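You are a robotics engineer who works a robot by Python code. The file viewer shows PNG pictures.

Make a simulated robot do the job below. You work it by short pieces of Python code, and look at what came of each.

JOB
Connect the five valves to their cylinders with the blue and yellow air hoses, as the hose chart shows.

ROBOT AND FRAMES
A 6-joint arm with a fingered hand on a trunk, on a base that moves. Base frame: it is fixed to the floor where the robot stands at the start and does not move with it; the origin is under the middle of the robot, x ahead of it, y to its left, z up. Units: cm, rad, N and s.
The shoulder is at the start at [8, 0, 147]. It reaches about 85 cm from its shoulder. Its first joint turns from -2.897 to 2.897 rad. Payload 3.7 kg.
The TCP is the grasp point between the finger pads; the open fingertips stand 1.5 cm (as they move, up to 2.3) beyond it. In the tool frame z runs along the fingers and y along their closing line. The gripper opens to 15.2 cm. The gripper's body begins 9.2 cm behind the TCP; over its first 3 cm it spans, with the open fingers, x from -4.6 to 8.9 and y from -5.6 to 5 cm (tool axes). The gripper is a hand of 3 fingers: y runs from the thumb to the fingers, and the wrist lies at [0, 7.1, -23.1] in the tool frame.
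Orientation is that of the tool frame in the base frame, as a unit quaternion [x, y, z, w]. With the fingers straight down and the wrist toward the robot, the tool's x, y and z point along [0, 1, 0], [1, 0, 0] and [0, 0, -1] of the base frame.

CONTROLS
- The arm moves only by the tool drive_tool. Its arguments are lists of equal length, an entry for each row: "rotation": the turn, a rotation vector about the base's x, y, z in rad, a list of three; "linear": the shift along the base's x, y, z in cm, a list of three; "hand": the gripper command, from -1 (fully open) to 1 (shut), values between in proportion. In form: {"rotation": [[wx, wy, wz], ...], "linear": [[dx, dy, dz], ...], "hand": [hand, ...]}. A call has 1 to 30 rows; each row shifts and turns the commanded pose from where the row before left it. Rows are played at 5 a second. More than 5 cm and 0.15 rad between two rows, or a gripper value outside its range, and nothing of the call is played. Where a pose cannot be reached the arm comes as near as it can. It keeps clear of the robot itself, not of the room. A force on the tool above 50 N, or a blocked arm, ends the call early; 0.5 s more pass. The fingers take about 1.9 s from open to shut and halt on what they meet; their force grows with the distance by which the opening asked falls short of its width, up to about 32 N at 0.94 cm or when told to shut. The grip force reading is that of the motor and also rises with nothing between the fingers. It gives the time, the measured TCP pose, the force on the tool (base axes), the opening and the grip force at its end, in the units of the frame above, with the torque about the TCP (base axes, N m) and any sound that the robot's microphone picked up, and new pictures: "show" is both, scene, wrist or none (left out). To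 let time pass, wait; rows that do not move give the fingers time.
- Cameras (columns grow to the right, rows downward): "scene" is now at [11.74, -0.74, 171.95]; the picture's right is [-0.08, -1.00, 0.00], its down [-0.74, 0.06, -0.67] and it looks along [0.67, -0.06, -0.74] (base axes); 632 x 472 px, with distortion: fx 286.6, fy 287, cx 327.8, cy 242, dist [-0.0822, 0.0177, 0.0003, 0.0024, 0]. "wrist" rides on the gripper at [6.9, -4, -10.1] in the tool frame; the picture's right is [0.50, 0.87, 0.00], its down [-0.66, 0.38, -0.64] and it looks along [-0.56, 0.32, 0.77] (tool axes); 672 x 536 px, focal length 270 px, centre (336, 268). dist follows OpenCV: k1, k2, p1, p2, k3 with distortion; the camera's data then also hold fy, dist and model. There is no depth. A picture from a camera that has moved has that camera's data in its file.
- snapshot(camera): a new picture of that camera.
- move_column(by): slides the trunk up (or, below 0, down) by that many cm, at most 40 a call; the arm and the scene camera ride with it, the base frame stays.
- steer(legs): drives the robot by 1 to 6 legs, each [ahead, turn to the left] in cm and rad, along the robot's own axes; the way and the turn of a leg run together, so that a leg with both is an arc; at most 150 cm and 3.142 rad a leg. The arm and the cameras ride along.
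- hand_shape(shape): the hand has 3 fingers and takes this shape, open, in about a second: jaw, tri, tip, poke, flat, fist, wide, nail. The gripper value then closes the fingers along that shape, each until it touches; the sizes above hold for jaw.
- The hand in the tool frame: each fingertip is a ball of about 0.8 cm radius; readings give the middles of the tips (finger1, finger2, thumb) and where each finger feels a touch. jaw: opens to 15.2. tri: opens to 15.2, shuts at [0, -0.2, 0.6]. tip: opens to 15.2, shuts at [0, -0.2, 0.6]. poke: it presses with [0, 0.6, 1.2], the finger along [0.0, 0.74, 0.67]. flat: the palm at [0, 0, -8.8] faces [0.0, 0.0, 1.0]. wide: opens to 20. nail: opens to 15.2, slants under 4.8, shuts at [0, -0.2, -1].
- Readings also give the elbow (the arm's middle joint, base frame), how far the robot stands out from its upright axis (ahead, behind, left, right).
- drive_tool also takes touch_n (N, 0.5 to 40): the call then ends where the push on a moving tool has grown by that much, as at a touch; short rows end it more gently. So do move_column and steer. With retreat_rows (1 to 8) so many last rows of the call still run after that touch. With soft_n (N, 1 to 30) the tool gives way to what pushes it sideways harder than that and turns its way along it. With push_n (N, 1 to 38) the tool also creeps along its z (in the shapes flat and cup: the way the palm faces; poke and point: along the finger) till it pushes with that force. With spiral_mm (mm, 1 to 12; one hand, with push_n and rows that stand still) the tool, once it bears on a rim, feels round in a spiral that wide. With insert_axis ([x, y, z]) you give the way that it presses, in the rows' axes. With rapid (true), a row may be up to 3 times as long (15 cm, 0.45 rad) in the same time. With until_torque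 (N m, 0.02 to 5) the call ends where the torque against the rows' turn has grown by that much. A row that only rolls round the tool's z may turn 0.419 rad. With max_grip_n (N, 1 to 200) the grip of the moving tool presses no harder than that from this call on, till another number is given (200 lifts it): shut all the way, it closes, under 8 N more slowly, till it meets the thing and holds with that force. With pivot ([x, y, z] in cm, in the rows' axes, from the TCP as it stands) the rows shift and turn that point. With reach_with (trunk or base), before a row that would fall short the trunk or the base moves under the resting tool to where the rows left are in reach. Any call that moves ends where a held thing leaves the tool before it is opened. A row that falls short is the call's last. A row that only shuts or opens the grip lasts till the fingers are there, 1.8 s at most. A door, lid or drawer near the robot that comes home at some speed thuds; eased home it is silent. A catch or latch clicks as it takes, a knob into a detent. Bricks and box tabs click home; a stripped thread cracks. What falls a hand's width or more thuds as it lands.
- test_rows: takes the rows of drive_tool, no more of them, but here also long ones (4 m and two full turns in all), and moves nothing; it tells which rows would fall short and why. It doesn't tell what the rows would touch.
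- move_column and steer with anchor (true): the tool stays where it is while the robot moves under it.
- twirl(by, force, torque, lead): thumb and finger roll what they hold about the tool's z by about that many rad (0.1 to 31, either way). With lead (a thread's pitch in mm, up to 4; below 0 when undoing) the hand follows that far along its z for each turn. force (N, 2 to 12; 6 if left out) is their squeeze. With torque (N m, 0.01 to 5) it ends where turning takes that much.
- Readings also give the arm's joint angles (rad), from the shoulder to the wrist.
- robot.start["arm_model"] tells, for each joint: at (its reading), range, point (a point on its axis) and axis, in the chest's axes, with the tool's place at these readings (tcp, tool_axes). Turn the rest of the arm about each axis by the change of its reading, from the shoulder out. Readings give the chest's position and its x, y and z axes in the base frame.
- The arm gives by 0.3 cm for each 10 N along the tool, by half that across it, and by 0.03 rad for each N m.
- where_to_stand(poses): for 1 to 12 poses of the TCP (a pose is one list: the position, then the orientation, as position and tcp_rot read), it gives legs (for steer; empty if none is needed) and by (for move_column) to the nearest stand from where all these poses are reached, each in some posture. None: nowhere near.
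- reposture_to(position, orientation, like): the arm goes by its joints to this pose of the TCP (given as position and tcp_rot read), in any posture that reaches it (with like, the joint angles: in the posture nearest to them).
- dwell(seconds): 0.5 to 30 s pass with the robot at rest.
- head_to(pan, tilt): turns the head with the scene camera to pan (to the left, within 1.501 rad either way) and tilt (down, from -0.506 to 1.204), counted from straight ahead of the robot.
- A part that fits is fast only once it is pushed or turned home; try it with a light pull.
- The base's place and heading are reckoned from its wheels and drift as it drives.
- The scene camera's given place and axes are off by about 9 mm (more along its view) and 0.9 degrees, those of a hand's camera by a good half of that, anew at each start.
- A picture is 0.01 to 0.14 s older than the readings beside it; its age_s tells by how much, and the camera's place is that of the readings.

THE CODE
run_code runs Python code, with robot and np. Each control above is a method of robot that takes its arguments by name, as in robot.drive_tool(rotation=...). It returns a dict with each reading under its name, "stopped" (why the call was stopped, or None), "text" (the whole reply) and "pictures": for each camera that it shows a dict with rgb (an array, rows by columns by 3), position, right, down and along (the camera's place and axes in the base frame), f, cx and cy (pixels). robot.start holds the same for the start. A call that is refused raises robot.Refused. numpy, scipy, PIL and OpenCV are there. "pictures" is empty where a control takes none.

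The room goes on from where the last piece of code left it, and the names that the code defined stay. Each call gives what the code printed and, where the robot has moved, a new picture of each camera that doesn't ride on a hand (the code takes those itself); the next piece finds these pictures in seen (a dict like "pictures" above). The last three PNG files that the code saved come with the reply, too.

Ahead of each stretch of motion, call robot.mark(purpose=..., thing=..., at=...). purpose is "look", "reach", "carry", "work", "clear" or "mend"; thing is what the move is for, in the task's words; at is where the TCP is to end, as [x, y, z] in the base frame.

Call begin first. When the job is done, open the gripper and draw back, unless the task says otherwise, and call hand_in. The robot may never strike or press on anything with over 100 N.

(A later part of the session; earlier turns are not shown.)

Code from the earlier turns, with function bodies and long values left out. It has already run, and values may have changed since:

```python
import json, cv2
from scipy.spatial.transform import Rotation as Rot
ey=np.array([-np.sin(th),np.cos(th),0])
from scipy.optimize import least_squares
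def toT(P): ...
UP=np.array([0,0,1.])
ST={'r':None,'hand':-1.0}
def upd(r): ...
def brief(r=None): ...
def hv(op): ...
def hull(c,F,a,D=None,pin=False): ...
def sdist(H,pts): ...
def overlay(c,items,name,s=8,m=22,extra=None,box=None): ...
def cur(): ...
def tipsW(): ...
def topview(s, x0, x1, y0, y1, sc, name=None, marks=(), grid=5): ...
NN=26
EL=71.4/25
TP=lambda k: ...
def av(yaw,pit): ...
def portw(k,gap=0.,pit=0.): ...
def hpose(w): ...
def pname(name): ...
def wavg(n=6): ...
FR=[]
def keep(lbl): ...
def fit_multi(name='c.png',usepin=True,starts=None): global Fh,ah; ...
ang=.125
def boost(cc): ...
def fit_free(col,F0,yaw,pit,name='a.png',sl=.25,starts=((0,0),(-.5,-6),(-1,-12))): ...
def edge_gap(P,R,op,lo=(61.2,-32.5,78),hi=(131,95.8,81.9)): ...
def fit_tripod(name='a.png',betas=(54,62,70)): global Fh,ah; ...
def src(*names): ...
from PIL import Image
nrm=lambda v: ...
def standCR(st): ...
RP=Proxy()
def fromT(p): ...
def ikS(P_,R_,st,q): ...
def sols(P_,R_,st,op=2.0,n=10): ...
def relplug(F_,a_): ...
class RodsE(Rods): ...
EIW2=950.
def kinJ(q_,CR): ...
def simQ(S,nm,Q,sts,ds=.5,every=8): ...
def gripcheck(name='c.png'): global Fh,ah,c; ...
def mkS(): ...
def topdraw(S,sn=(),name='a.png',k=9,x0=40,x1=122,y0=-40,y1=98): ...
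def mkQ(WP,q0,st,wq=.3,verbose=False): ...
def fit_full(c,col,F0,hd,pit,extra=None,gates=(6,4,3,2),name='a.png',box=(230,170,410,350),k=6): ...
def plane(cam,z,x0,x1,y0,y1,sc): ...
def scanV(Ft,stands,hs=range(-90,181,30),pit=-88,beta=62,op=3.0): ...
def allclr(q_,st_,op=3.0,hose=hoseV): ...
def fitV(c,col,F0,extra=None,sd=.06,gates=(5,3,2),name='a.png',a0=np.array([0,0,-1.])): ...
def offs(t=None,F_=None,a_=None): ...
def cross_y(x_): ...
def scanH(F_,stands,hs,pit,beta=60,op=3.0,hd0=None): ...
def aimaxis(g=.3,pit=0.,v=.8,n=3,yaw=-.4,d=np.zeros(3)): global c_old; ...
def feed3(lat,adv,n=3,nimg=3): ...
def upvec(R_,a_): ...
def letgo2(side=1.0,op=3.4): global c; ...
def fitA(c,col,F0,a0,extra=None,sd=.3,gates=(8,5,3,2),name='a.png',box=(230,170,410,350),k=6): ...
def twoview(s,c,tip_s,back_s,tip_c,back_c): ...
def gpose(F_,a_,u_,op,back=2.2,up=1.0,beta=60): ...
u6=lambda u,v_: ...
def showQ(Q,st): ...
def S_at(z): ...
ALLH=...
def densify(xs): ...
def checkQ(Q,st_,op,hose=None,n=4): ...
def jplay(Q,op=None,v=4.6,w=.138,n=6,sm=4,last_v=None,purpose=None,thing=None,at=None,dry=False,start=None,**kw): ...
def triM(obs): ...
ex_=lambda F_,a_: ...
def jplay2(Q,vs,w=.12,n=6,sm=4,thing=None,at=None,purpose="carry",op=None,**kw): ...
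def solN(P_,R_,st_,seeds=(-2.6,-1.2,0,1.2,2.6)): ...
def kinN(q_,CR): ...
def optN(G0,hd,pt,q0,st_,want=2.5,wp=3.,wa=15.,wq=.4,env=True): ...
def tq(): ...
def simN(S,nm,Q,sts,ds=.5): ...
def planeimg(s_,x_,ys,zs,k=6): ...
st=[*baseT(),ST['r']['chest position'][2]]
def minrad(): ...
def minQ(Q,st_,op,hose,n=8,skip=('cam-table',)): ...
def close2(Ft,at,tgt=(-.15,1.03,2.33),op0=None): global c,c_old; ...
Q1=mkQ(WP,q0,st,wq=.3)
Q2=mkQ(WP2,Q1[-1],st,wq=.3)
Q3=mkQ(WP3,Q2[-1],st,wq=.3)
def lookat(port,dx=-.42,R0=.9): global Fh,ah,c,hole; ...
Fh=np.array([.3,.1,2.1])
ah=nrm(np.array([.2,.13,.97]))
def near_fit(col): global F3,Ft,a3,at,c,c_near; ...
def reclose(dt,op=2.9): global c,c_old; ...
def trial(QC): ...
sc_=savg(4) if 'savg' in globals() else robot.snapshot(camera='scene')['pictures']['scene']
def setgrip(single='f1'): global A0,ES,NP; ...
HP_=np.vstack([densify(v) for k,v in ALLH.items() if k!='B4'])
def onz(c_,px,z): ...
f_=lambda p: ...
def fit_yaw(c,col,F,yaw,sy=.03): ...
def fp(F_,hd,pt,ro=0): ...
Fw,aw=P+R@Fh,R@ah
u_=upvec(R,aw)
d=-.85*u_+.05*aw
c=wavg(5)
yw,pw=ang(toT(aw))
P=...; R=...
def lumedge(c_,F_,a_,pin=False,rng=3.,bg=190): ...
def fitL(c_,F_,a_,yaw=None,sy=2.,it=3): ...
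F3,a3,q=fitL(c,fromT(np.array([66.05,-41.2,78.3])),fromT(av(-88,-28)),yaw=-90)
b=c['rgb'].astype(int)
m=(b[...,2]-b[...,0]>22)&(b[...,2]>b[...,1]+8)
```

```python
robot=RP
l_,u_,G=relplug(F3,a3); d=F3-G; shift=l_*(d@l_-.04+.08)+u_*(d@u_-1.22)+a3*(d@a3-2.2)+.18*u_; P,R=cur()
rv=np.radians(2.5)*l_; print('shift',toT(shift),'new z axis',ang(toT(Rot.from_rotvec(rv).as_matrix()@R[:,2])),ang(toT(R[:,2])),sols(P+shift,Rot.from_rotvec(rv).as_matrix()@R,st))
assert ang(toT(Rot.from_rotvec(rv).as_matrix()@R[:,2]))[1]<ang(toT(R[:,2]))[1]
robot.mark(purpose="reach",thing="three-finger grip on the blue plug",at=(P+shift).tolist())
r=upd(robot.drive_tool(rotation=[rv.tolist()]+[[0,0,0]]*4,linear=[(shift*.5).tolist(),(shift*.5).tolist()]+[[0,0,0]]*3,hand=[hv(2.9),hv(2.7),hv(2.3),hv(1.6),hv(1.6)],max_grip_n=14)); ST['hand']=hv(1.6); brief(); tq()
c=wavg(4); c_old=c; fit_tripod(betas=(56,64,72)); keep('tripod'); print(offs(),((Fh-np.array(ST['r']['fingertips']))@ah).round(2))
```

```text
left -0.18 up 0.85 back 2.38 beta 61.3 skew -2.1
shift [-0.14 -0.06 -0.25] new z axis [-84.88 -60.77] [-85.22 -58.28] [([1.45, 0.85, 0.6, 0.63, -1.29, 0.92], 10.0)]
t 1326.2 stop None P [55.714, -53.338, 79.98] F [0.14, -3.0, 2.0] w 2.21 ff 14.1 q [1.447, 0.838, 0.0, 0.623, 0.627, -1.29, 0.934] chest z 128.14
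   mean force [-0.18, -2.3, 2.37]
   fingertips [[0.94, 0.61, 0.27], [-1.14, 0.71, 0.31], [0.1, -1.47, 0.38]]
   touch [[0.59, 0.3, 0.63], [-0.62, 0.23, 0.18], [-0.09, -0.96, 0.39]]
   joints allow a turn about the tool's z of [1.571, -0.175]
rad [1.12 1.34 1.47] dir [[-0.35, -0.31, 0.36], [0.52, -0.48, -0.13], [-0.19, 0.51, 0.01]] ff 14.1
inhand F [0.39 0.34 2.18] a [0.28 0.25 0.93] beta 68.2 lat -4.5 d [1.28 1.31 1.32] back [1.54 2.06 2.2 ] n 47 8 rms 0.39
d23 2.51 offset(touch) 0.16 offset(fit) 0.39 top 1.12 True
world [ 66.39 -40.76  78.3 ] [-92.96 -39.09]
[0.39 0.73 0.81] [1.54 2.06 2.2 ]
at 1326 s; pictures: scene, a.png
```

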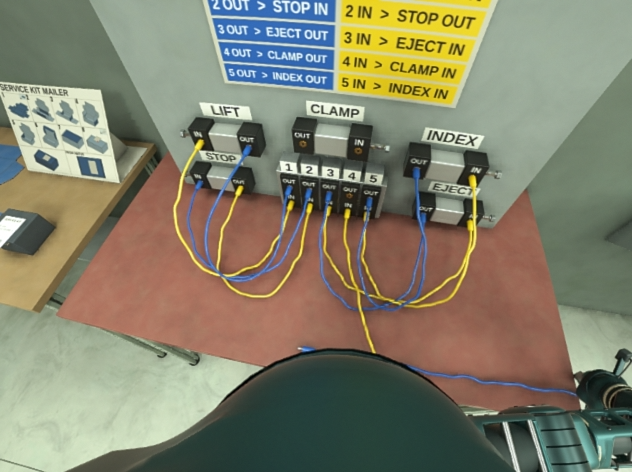

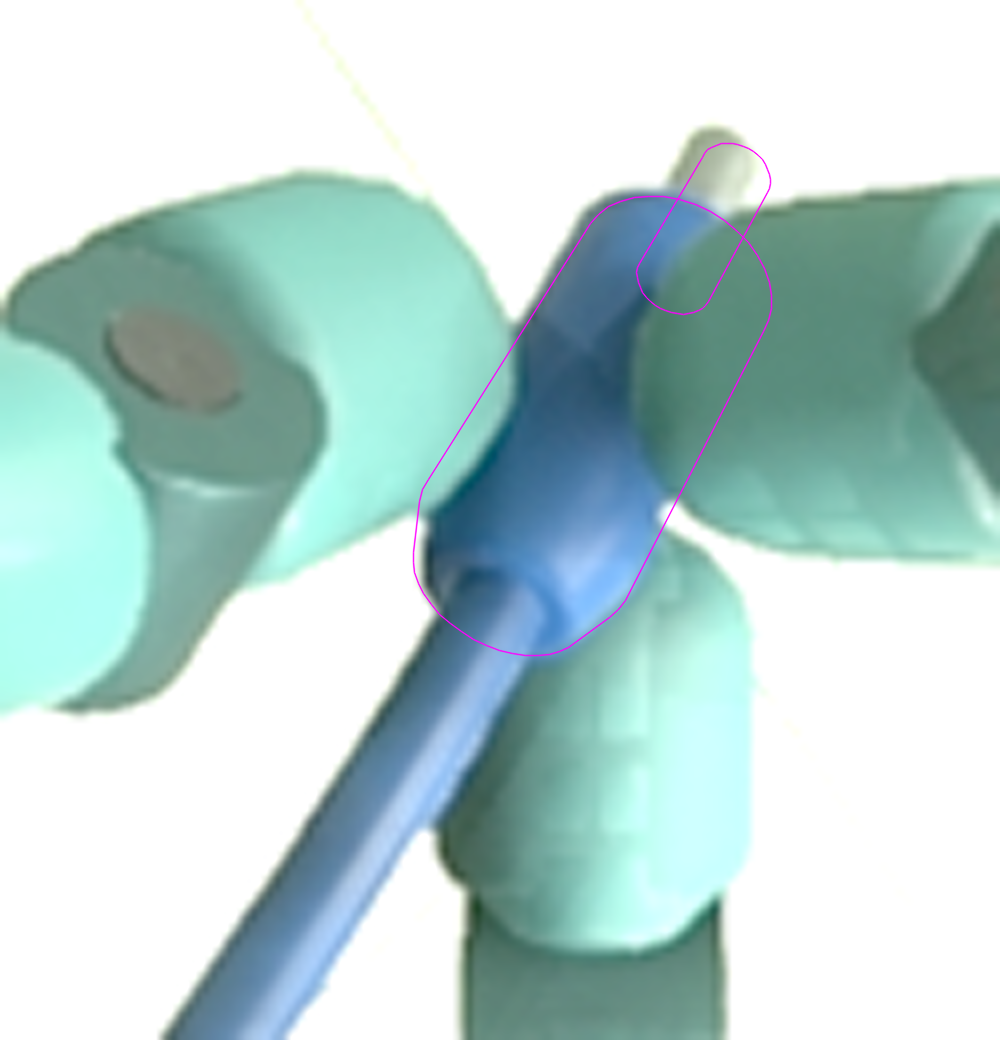

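```python
robot=RP
q0=np.array(ST['r']['joint angles'])[[0,1,3,4,5,6]]
for Q_ in (Q1,Q2,Q3): showQ(Q_,st); print()
sc_=robot.snapshot(camera='scene')['pictures']['scene']
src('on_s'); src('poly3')
QL=mkQ([((66.5,-40.5,84),-90,-25),((66,-40,93),-90,0),((66,-37,108),-88,22),((68,-33,128),-80,45),((73,-29,150),-70,60)],q0,st,verbose=True)
checkQ(QL+[np.array(Q2[0])],st,1.3,HP_)
Image.fromarray(sc_['rgb'][220:440,150:632]).resize((1446,660),Image.LANCZOS).save('a.png')
```

```text
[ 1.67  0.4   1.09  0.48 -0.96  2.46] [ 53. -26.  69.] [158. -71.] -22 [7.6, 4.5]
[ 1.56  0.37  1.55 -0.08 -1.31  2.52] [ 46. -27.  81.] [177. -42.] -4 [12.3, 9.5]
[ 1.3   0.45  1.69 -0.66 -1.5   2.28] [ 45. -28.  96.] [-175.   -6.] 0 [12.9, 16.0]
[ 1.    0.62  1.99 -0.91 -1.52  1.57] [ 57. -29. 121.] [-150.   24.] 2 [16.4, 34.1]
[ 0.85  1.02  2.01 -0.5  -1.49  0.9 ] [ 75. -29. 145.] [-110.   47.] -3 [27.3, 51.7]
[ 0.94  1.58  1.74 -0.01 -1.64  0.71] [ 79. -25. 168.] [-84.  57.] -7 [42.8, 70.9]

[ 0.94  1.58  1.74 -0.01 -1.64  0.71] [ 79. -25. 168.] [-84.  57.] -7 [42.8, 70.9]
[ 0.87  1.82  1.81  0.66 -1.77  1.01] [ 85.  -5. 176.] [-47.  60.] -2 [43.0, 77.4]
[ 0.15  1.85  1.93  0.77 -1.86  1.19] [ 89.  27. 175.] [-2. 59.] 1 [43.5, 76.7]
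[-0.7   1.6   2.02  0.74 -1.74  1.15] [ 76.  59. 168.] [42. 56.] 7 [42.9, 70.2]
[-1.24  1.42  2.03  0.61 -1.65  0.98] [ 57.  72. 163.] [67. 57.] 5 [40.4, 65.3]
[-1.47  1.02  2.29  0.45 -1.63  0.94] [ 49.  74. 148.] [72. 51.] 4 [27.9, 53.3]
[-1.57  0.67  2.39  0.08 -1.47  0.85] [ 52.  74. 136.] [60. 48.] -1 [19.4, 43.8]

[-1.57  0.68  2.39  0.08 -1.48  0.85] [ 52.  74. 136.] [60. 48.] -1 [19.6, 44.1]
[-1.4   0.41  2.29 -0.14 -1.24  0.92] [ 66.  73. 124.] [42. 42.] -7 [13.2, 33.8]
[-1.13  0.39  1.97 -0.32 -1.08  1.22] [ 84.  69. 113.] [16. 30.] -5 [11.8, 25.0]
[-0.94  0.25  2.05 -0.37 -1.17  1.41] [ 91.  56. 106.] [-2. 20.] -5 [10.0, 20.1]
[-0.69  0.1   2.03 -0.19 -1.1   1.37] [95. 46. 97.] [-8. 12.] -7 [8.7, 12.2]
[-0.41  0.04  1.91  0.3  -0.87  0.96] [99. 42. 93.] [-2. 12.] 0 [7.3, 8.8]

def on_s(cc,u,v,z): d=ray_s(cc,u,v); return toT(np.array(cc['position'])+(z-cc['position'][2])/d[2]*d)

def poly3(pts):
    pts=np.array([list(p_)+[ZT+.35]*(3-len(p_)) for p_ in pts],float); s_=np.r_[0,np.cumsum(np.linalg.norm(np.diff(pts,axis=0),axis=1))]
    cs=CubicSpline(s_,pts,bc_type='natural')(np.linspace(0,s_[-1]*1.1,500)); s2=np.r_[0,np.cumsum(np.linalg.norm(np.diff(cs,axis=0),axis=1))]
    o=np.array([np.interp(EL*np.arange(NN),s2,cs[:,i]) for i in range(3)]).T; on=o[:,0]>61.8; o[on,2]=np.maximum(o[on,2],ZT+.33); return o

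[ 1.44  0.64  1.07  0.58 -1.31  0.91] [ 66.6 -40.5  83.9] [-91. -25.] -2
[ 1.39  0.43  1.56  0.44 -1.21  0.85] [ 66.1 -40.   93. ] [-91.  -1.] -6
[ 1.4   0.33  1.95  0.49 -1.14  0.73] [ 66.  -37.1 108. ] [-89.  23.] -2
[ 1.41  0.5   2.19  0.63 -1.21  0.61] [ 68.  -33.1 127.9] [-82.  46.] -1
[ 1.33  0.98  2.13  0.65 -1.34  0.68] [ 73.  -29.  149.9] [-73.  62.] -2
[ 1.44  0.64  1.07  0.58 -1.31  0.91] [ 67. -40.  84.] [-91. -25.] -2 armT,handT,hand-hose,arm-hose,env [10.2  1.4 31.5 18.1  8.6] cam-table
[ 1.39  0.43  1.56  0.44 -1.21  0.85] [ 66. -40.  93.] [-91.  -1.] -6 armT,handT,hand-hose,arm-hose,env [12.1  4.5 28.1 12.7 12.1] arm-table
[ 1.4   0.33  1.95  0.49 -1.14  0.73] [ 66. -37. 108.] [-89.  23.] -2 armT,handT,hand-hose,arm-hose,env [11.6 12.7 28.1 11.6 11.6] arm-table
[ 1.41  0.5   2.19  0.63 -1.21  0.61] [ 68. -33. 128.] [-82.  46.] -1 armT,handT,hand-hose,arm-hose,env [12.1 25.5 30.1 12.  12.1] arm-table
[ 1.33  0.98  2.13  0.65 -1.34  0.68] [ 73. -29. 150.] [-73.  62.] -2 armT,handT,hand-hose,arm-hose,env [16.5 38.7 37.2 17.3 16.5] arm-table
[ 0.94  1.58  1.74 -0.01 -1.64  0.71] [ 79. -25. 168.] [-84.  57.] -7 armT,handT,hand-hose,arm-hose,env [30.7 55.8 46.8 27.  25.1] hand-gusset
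at 1326 s; pictures: a.png
```

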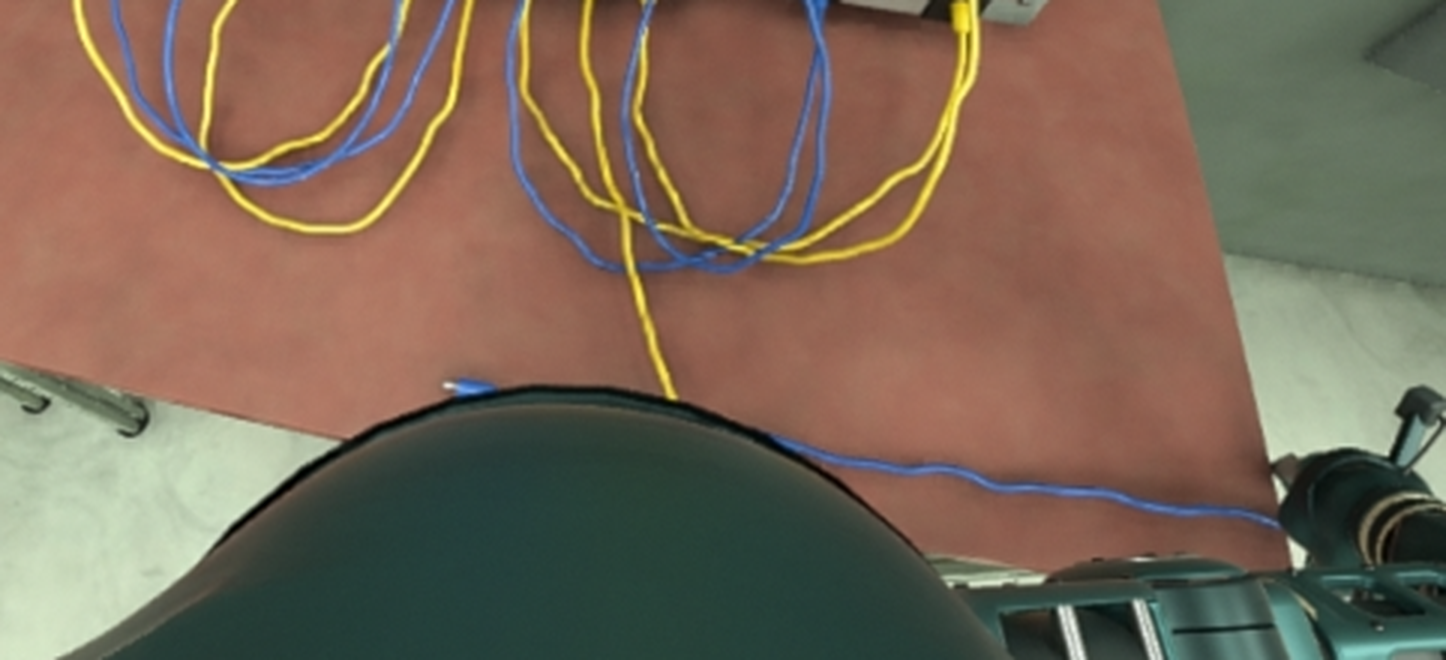

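```python
robot=RP
ST['hand']=1.
P,R=cur(); qq=ikS(P+.8*UP-.5*ey,R,st,q0)[0]
r=jplay2([q0,qq,QL[1],QL[2]],[.8,1.8,2.6],thing=pname('4OUT'),sm=3); tq(); gripcheck(); print(offs())
```

```text
rows 10
t 1328.7 stop None P [55.108, -53.617, 93.22] F [-0.1, 0.2, 0.3] w 2.25 ff 10.3 q [1.395, 0.422, 0.0, 1.562, 0.44, -1.211, 0.84] chest z 128.14
   fingertips [[1.1, 0.62, 0.28], [-1.14, 0.71, 0.31], [0.1, -1.47, 0.38]]
   touch [[0.64, 0.37, 0.47], [-0.58, 0.22, 0.19], [-0.1, -0.88, 0.32]]
   joints allow a turn about the tool's z of [1.396, -4.363]
rad [1.26 1.34 1.47] dir [[-0.46, -0.25, 0.19], [0.56, -0.49, -0.12], [-0.2, 0.59, -0.06]] ff 10.3
inhand F [0.33 0.35 2.29] a [0.22 0.23 0.95] beta 71.9 lat -5.1 d [1.39 1.32 1.34] back [1.67 2.12 2.28] n 61 7 rms 0.4
d23 2.51 offset(touch) 0.2 offset(fit) 0.44 top 1.26 True
[0.44 0.78 0.79]
at 1329 s; pictures: scene, c.png, a.png
```

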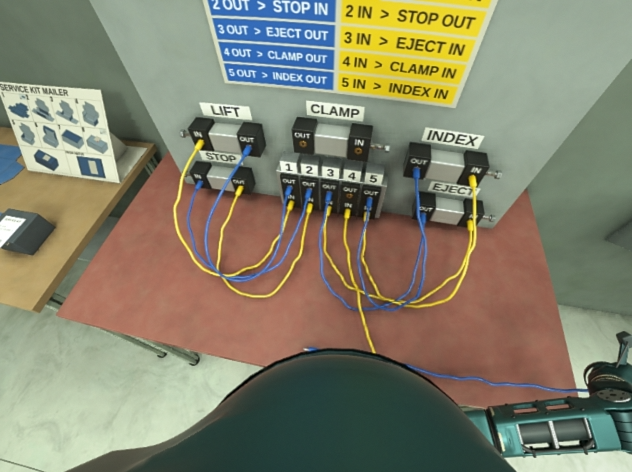

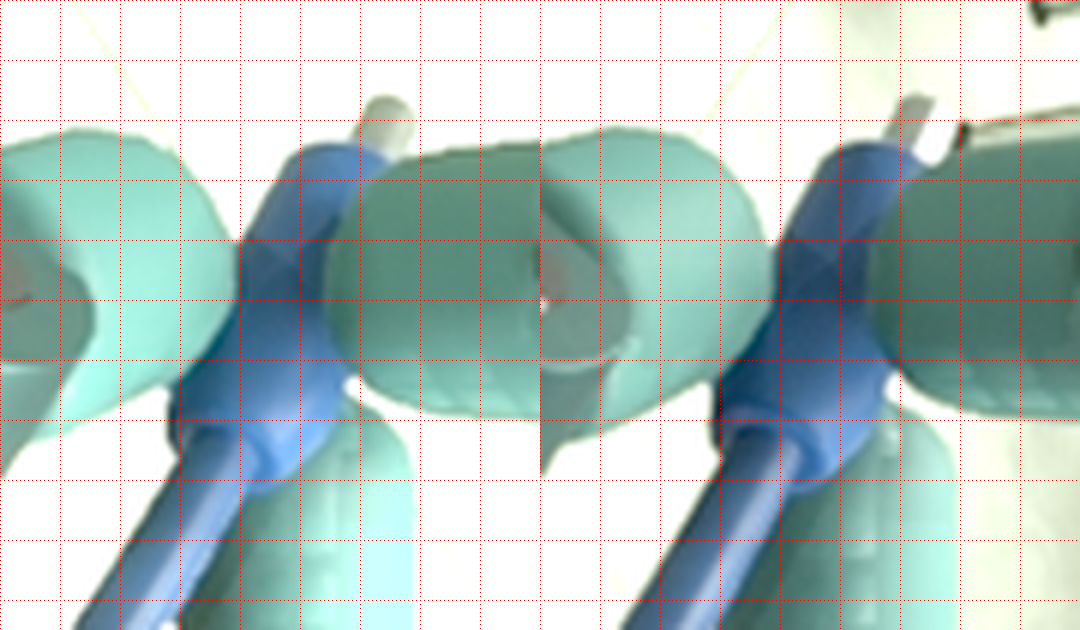

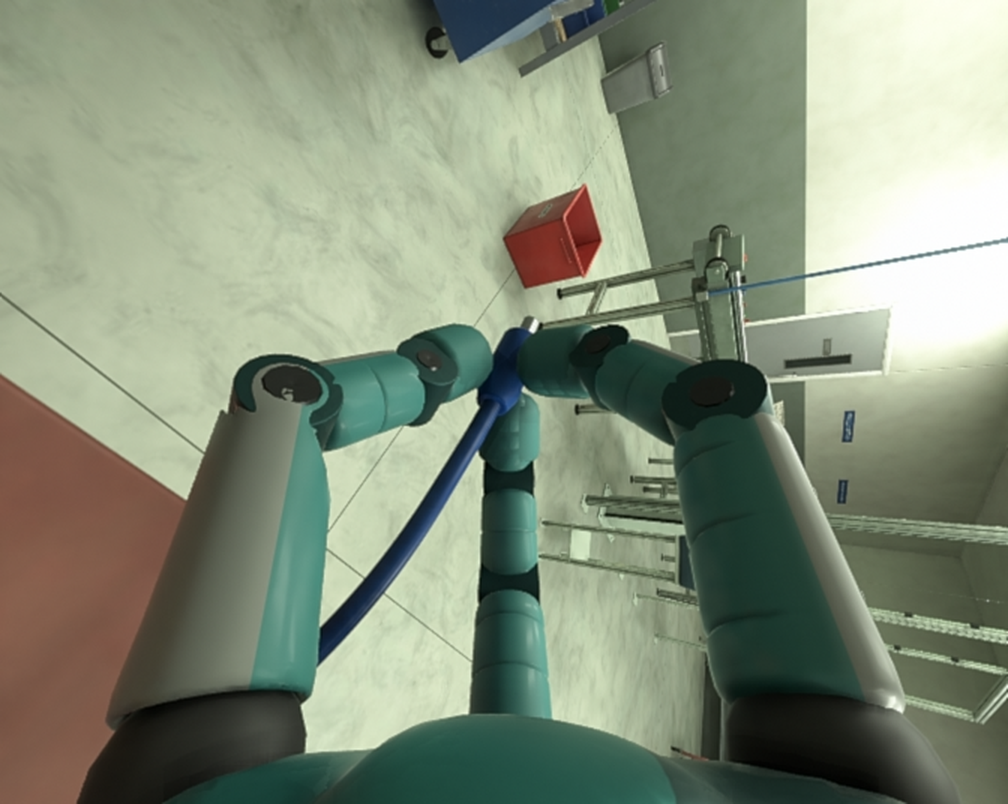

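```python
robot=RP
q0=np.array(ST['r']['joint angles'])[[0,1,3,4,5,6]]
QU=[q0,QL[3],QL[4],np.array([1.22,1.02,2.12,.4,-1.42,.68]),np.array(Q2[0])]
checkQ(QU,st,1.3,HP_); m=minQ(QU,st,1.3,HP_); print(m); assert m.min()>=3
r=jplay2(QU[:4],[2.6,2.2,2.8],thing=pname('4OUT')); tq(); gripcheck(); print(offs())
sc_=robot.snapshot(camera='scene')['pictures']['scene']; Image.fromarray(sc_['rgb']).resize((1264,944),Image.LANCZOS).save('b.png')
```

```text
[ 1.4   0.33  1.95  0.49 -1.14  0.73] [ 66. -37. 108.] [-90.  19.] -2 armT,handT,hand-hose,arm-hose,env [11.6 12.6 28.1 11.6 11.6] arm-table
[ 1.41  0.5   2.19  0.63 -1.21  0.61] [ 68. -33. 128.] [-83.  42.] -1 armT,handT,hand-hose,arm-hose,env [12.1 25.5 30.1 12.  12.1] arm-table
[ 1.22  1.02  2.12  0.4  -1.42  0.68] [ 75. -29. 150.] [-79.  56.] -6 armT,handT,hand-hose,arm-hose,env [16.6 39.  36.7 17.4 16.6] arm-table
[ 0.94  1.58  1.74 -0.01 -1.64  0.71] [ 79. -25. 168.] [-86.  53.] -6 armT,handT,hand-hose,arm-hose,env [31.6 56.7 45.9 25.6 25.1] hand-gusset
[10.9 11.6]
rows 27
t 1337.4 stop None P [65.805, -45.25, 149.83] F [-0.3, 0.3, -0.9] w 2.21 ff 10.0 q [1.22, 1.021, 0.0, 2.117, 0.403, -1.422, 0.681] chest z 128.14
   fingertips [[1.08, 0.68, 0.3], [-1.14, 0.71, 0.31], [0.0, -1.41, 0.39]]
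   touch [[0.63, 0.31, 0.54], [-0.55, 0.34, 0.26], [-0.01, -0.91, 0.32]]
   joints allow a turn about the tool's z of [1.745, -4.014]
rad [1.28 1.34 1.41] dir [[-0.45, -0.37, 0.24], [0.59, -0.37, -0.05], [-0.01, 0.5, -0.07]] ff 10.0
inhand F [0.3  0.23 2.14] a [0.25 0.19 0.95] beta 71.9 lat -2.4 d [1.43 1.28 1.28] back [1.47 2.   2.05] n 21 16 rms 0.58
d23 2.41 offset(touch) 0.29 offset(fit) 0.44 top 1.28 True
[0.44 0.73 0.82]
at 1339 s; pictures: scene, c.png, a.png, b.png
```

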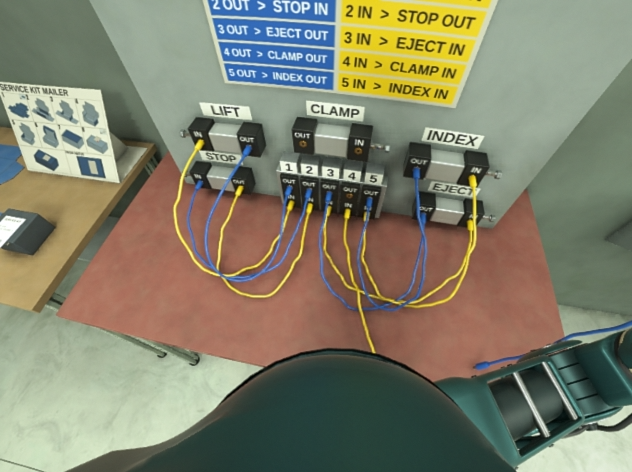

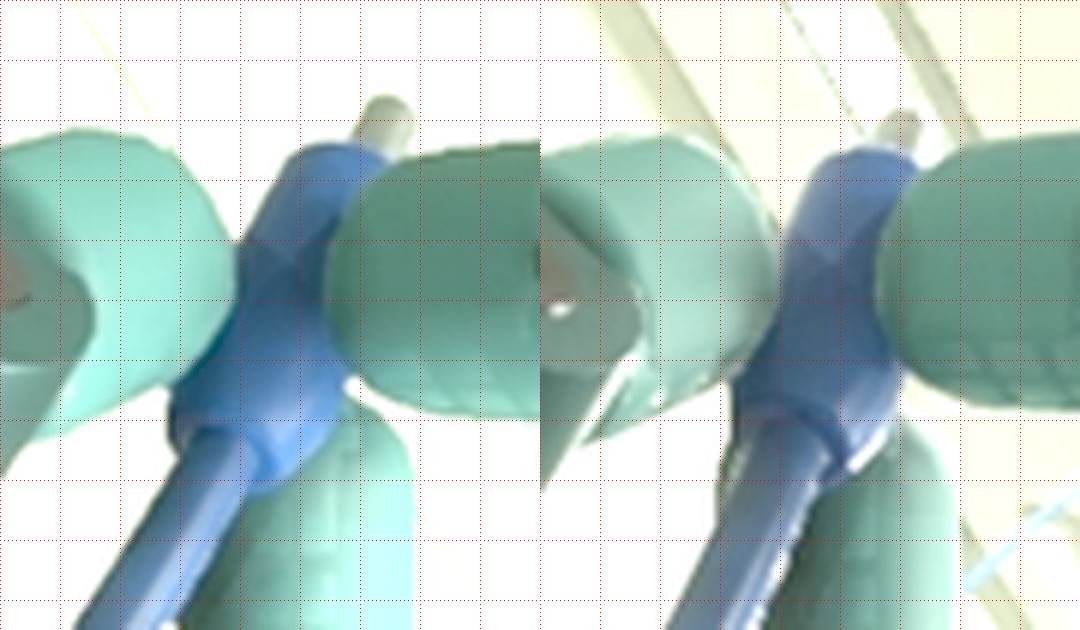

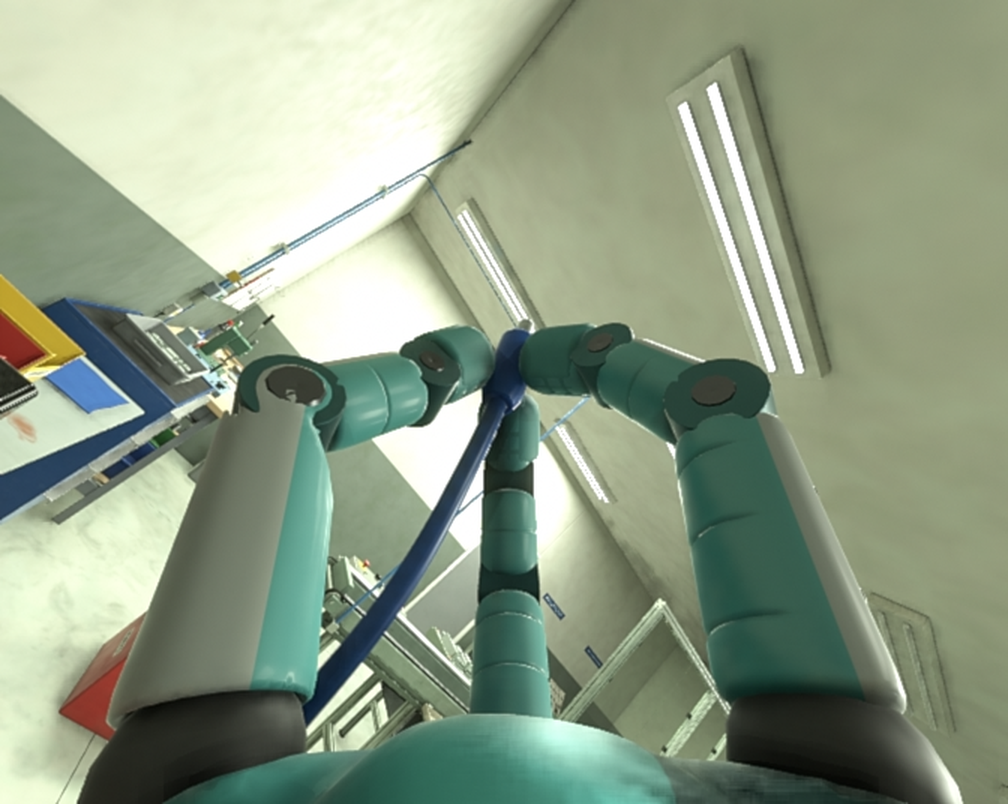

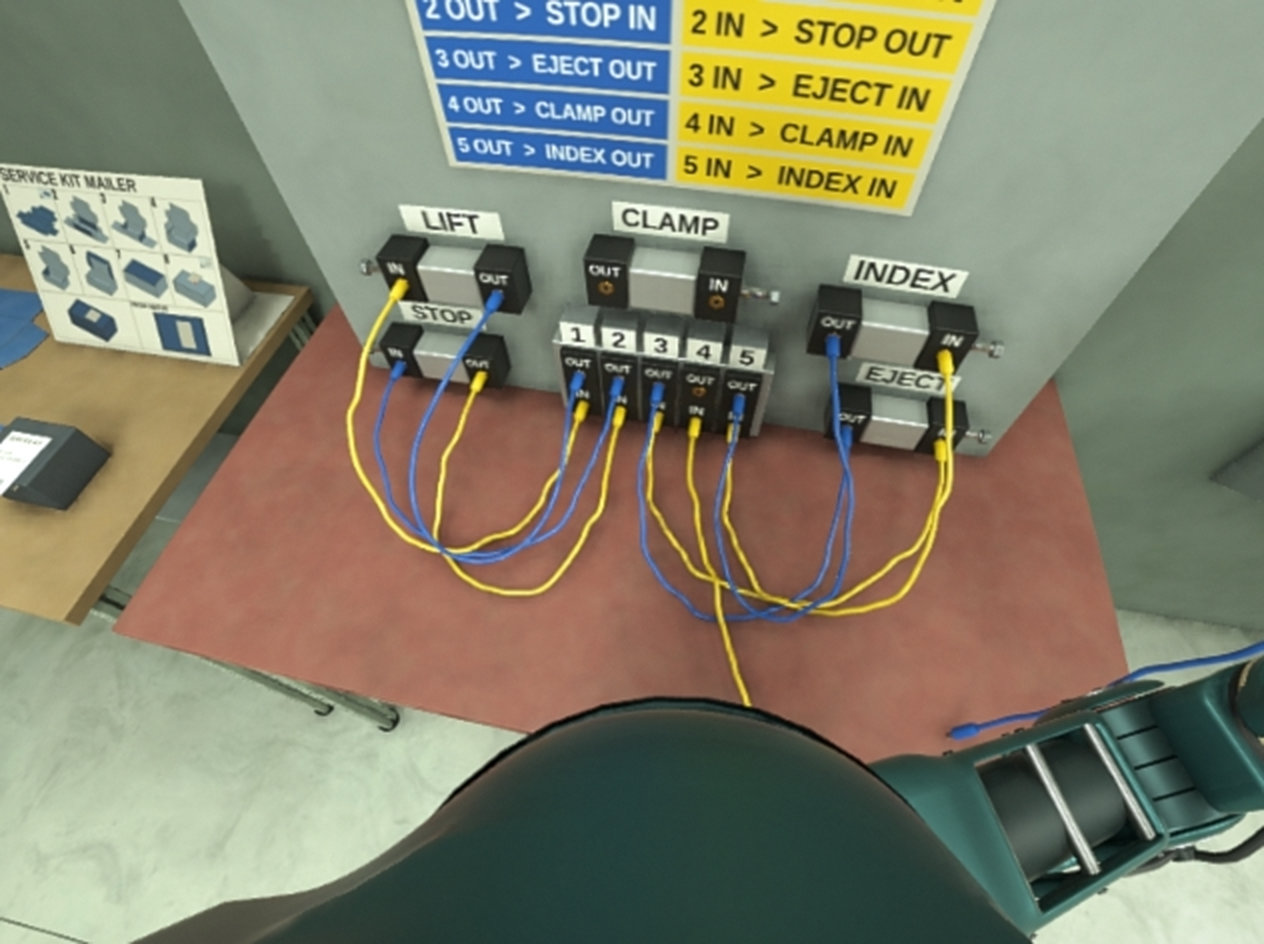

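```python
robot=RP
import time as _t; t0=_t.time()
q0=np.array(ST['r']['joint angles'])[[0,1,3,4,5,6]]
wE=portw('4OUT',3.8,-1.5)+[-.4,.0,1.6,0,0]; PE,RE=hpose(wE); print(wE,sols(PE,RE,st))
qE=ikS(PE,RE,st,np.array([.14,.04,1.9,.6,-1.,.6])); print(qE); qE=qE[0]
print({k:(v[0].round(0).tolist(),v[-1].round(0).tolist()) for k,v in ALLH.items()})
def descend(WP):
    Q=mkQ(WP,np.array(Q2[-1]),st)+[qE]; checkQ(Q,st,1.3,HP_)
    G,a_,ro=kinJ(Q[0],standCR(st)); x=[G+2*a_]; d=-a_
    for k in range(NN-1): d=nrm(d+np.array([0,0,-.35])*(k>0)); x.append(x[-1]+EL*d)
    fx={k:ALLH[k] for k in ('Ya','Y3','B3','Bc')}; H={'B4':np.array(x)}; H.update(fx)
    S=RodsE(H,fixed=tuple(fx),eiw=EIW2); S.clamp('B4L',G+2*a_,a_)
    for i in range(25): S.step()
    sn=simQ(S,'B4L',Q,[st]*len(Q),ds=.8)
    S.clamp('B4L',TP('4OUT')-np.array([.5,0,0]),np.array([1.,0,0]))
    for i in range(30): S.step()
    F_,a_=S.pose('B4R'); print('tail',F_.round(1),ang(a_).round(0),round(_t.time()-t0)); return Q,S,sn,F_,a_
QA,SA,snA,FA,aA=descend([((66,73,124),40,38),((83,66,115),10,25),((91,47,109),-15,12),((95,30,101),-14,2)]); topdraw(SA,snA)
```

```text
[98.8  25.35 93.93 -0.4  -1.5 ] [([0.16, 0.04, 2.09, 0.71, -1.41, 0.68], 8.4)]
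(array([ 0.16,  0.04,  2.09,  0.71, -1.41,  0.68]), np.float64(0.0), 'hand-cyl', np.float64(2.3))
{'Ya': ([106.0, 42.0, 86.0], [107.0, 64.0, 105.0]), 'Y3': ([106.0, 57.0, 89.0], [106.0, 37.0, 86.0]), 'B3': ([107.0, 70.0, 89.0], [106.0, 36.0, 92.0]), 'B4': ([65.0, 51.0, 83.0], [68.0, -20.0, 83.0]), 'Y1': ([106.0, 32.0, 86.0], [106.0, -8.0, 89.0]), 'B1': ([106.0, 32.0, 92.0], [106.0, 5.0, 89.0]), 'Y2': ([106.0, 20.0, 86.0], [106.0, -2.0, 105.0]), 'B2': ([106.0, 20.0, 92.0], [106.0, 11.0, 105.0]), 'Yb': ([106.0, 25.0, 86.0], [55.0, 3.0, 61.0]), 'Bc': ([106.0, 42.0, 92.0], [101.0, 51.0, 106.0])}
[-1.43  0.42  2.26 -0.22 -1.21  1.  ] [ 66.  73. 124.] [40. 37.] -4 armT,handT,hand-hose,arm-hose,env [13.6 34.  32.5 26.1 13.6] arm-table
[-1.19  0.4   2.05 -0.48 -1.21  1.33] [ 83.  66. 115.] [10. 25.] -3 armT,handT,hand-hose,arm-hose,env [12.2 27.2 15.9 22.4 12.2] arm-table
[-0.91  0.27  2.22 -0.53 -1.45  1.5 ] [ 91.  47. 109.] [-16.  13.] -4 armT,handT,hand-hose,arm-hose,env [10.2 23.7  5.  17.3 10.2] arm-table
[-0.34  0.06  2.36 -0.02 -1.49  1.22] [ 95.  30. 101.] [-17.   3.] -9 armT,handT,hand-hose,arm-hose,env [ 8.9 16.4  4.7 15.6  6.4] hand-cyl
[ 0.16  0.04  2.09  0.71 -1.41  0.68] [99. 25. 94.] [-0. -2.] 0 armT,handT,hand-hose,arm-hose,env [ 8.4 10.3  2.3 11.8  2.4] hand-cyl
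1 [ 66.  73. 124.] [40. 37.] load [-57.   2. -64. 257. -10.] tail [60.9 70.9 55.4] [142. -90.]
2 [ 83.  66. 115.] [10. 25.] load [-59.  13. -63. 253. -59.] tail [59.  70.4 52.5] [164. -89.]
3 [ 91.  47. 109.] [-16.  13.] load [-63.  17. -60. 215. -74.] tail [57.7 65.7 56.5] [140. -87.]
4 [ 95.  30. 101.] [-17.   3.] load [-63.  16. -57. 191. -80.] tail [56.7 56.8 58.9] [139. -85.]
5 [99. 25. 94.] [-0. -2.] load [ -43.   27.  -50.  182. -138.] tail [56.  52.1 60.1] [143. -83.]
tail [54.6 50.3 64.3] [150. -77.] 7
at 1339 s; pictures: a.png
```

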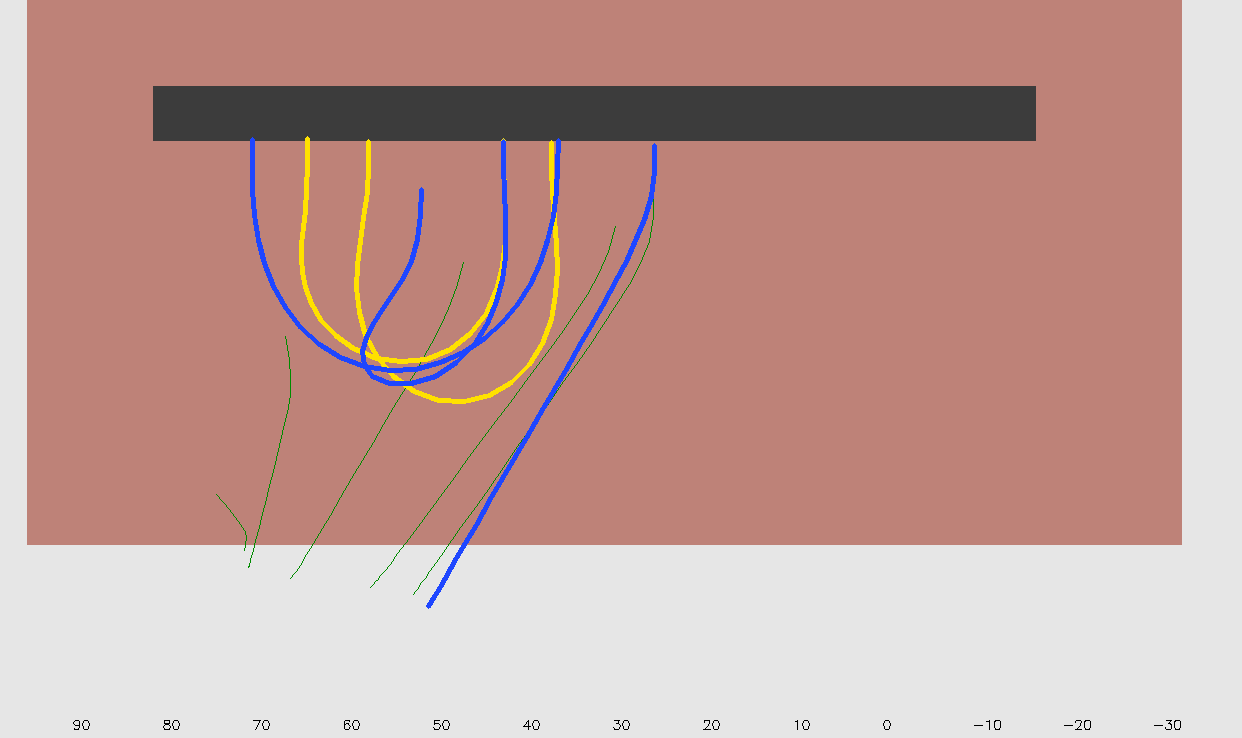

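```python
robot=RP
def scanD(F_,hd,pit,st_,us=range(0,360,20),beta=65):
    a_=fromT(av(hd,pit)); out=[]
    for u_ in us:
        Pg,Rg=gpose(fromT(np.array(F_,float)),a_,fromT(av(u_,0)),3.3,back=2.15,up=1.2,beta=beta)
        for q_,cl in sols(Pg,Rg,st_,3.3): out.append((u_,q_,cl,float(edge_gap(Pg,Rg,3.3)[0])))
    print(F_,st_[3]); [print('   ',o) for o in out if o[2]>2 and o[3]>1]
for F_ in ((54,55,63),(54,50,63),(54,45,61)):
    scanD(F_,150,-77,st)
P_,R_=FR[114]['pose']; print('last ug',ang(toT(upvec(R_,R_@FR[114]['ah']))))
```

```text
(54, 55, 63) 128.22
    (160, [-1.55, 0.44, 0.81, -0.27, -1.99, -0.07], 7.0, 4.94)
    (180, [-1.63, 0.27, 1.08, -0.49, -1.94, -0.34], 8.0, 5.28)
    (200, [-1.68, 0.12, 1.29, -0.66, -1.78, -0.57], 8.1, 5.02)
    (220, [-1.7, -0.03, 1.44, -0.78, -1.54, -0.76], 7.2, 4.24)
    (240, [-1.65, -0.16, 1.53, -0.86, -1.21, -0.95], 5.5, 3.09)
    (260, [-1.5, -0.25, 1.57, -0.87, -0.78, -1.19], 3.1, 1.75)
(54, 50, 63) 128.22
    (200, [-1.71, -0.03, 1.47, -0.65, -1.83, -0.56], 8.1, 5.02)
    (220, [-1.74, -0.17, 1.58, -0.77, -1.57, -0.73], 7.2, 4.24)
    (240, [-1.69, -0.3, 1.64, -0.87, -1.22, -0.9], 5.5, 3.09)
(54, 45, 61) 128.22
    (180, [-1.67, -0.03, 1.39, -0.47, -1.97, -0.3], 8.0, 5.77)
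    (200, [-1.76, -0.16, 1.51, -0.62, -1.79, -0.48], 8.1, 5.57)
    (220, [-1.8, -0.29, 1.59, -0.76, -1.54, -0.62], 7.2, 4.91)
last ug [-148.44   -0.66]
at 1339 s; pictures: none, as the robot has not moved
```

```python
robot=RP
QS_=[q0]+[np.array(x) for x in Q2]
m=minQ(QS_,st,1.3,HP_); print(m); assert m.min()>=3
r=jplay2(QS_,[3.,3.2,3.6,3.6,3.2,3.,3.],thing=pname('4OUT'),sm=5); tq(); gripcheck(); print(offs())
```

```text
[19.4 25. ]
rows 54
t 1351.9 stop None P [66.737, 59.923, 136.2] F [0.08, 1.1, -0.5] w 2.1 ff 9.4 q [-1.573, 0.672, 0.0, 2.389, 0.077, -1.468, 0.846] chest z 128.14
   fingertips [[1.07, 0.61, 0.33], [-1.0, 0.55, 0.23], [0.05, -1.45, 0.5]]
   touch [[0.54, 0.24, 0.5], [-0.48, 0.24, 0.3], [0.07, -0.92, 0.33]]
   joints allow a turn about the tool's z of [1.571, -4.538]
rad [1.23 1.14 1.45] dir [[-0.53, -0.37, 0.17], [0.52, -0.31, 0.07], [0.02, 0.53, -0.17]] ff 9.4
inhand F [0.4  0.13 2.11] a [0.18 0.17 0.97] beta 76.3 lat -3.3 d [1.23 1.29 1.28] back [1.53 2.   1.89] n 40 8 rms 0.44
d23 2.27 offset(touch) 0.29 offset(fit) 0.6 top 1.23 True
[0.61 0.53 0.76]
at 1352 s; pictures: scene, c.png, a.png
```

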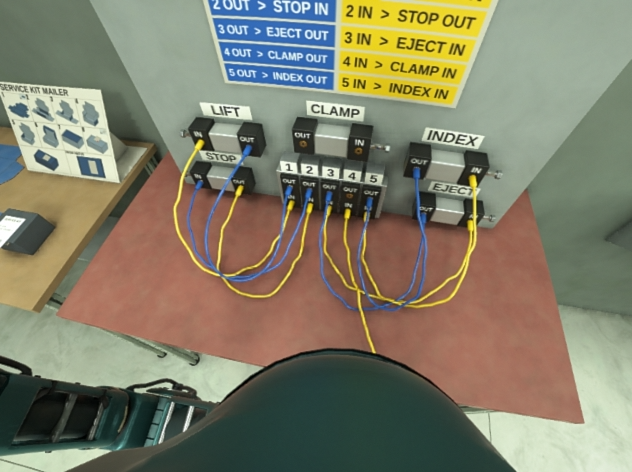

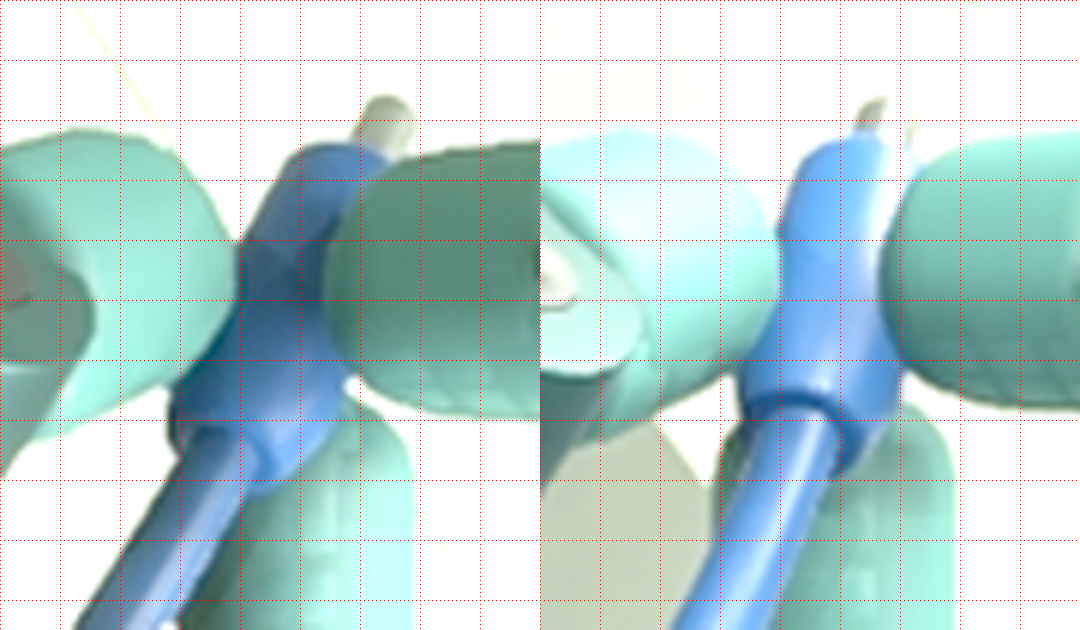

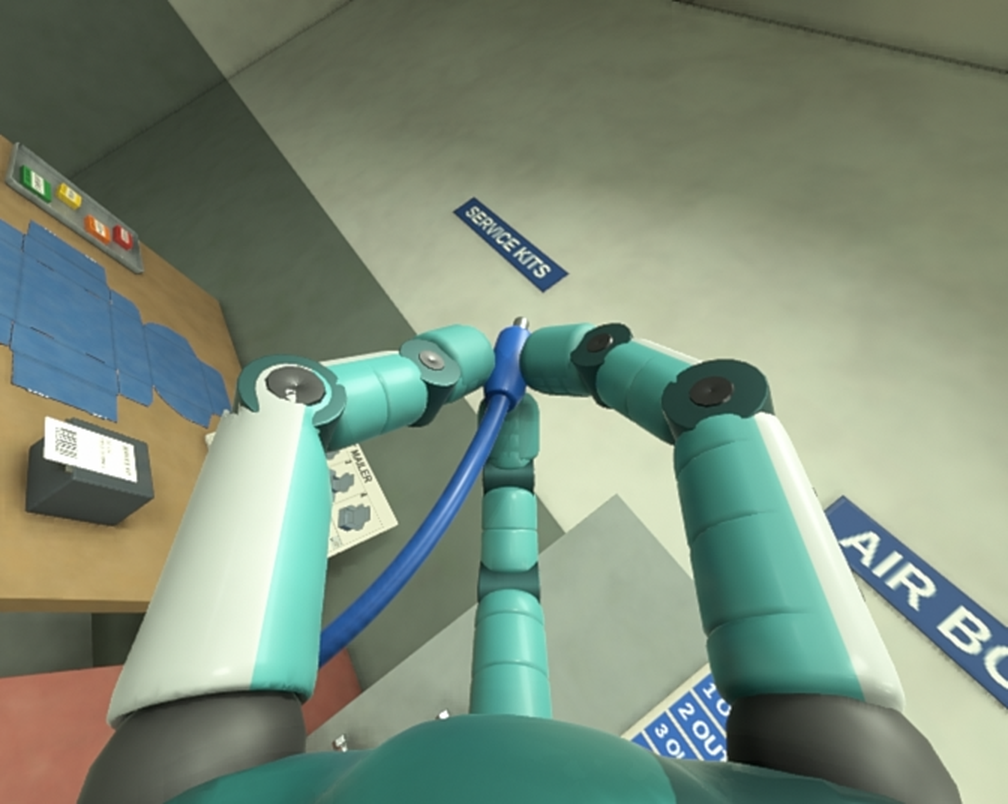

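```python
robot=RP
q0=np.array(ST['r']['joint angles'])[[0,1,3,4,5,6]]
ah=nrm(ah+np.array([-.02,-.02,0]))
wE=portw('4OUT',3.8,-1.5)+[-.4,.0,1.7,0,0]; PE,RE=hpose(wE); qE=ikS(PE,RE,st,qE); print(qE); qE=qE[0]
Q=mkQ([((66,73,124),40,38),((83,66,115.5),10,25),((91,47,110),-15,12),((95,30,102),-14,2)],q0,st)+[qE]; checkQ(Q,st,1.3,HP_)
m=minQ(Q[:-1],st,1.3,HP_); print(m); assert m.min()>=3
r=jplay2(Q,[2.8,2.8,2.8,2.4,1.4],thing=pname('4OUT')); tq(); lookat('4OUT')
```

```text
(array([ 0.18, -0.01,  2.06,  0.76, -1.28,  0.54]), np.float64(0.0), 'hand-cyl', np.float64(2.4))
[-1.42  0.37  2.22 -0.26 -1.06  0.96] [ 66.  73. 124.] [39. 37.] -5 armT,handT,hand-hose,arm-hose,env [12.9 31.7 32.  26.  12.9] arm-table
[-1.18  0.35  2.03 -0.51 -1.06  1.32] [ 83.  66. 115.] [10. 25.] -3 armT,handT,hand-hose,arm-hose,env [11.5 26.3 15.5 22.1 11.5] arm-table
[-0.91  0.22  2.22 -0.57 -1.31  1.5 ] [ 91.  47. 110.] [-16.  13.] -2 armT,handT,hand-hose,arm-hose,env [ 9.6 23.3  5.2 16.9  9.6] arm-table
[-0.34 -0.01  2.36 -0.03 -1.32  1.18] [ 95.  30. 102.] [-17.   3.] -8 armT,handT,hand-hose,arm-hose,env [ 9.  16.8  4.8 15.8  6.5] hand-cyl
[ 0.18 -0.01  2.06  0.76 -1.28  0.54] [99. 25. 94.] [-0. -2.] 0 armT,handT,hand-hose,arm-hose,env [ 7.9  9.6  1.9 11.6  2.5] hand-cyl
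[6.4 4.4]
rows 41
t 1364.9 stop None P [101.652, 2.005, 94.13] F [-0.2, -0.2, -0.3] w 2.13 ff 10.1 q [0.169, -0.017, 0.0, 2.059, 0.756, -1.264, 0.552] chest z 128.14
   fingertips [[1.03, 0.69, 0.3], [-1.0, 0.55, 0.23], [0.09, -1.35, 0.4]]
   touch [[0.68, 0.3, 0.45], [-0.54, 0.23, 0.23], [0.07, -0.72, 0.26]]
   joints allow a turn about the tool's z of [1.745, -4.014]
rad [1.24 1.14 1.35] dir [[-0.35, -0.39, 0.15], [0.46, -0.32, 0.0], [-0.02, 0.63, -0.14]] ff 10.1
inhand F [0.22 0.1  2.24] a [0.09 0.11 0.99] beta 82.4 lat -3.1 d [1.26 1.24 1.23] back [1.79 2.05 2.  ] n 28 14 rms 0.24
hole [105.88  25.16  92.36] [-0.42 -0.14  0.22] tip-hole [-3.9   0.18  1.29] axis [ 0.99 -0.02 -0.1 ]
at 1365 s; pictures: scene, a.png, b.png
```

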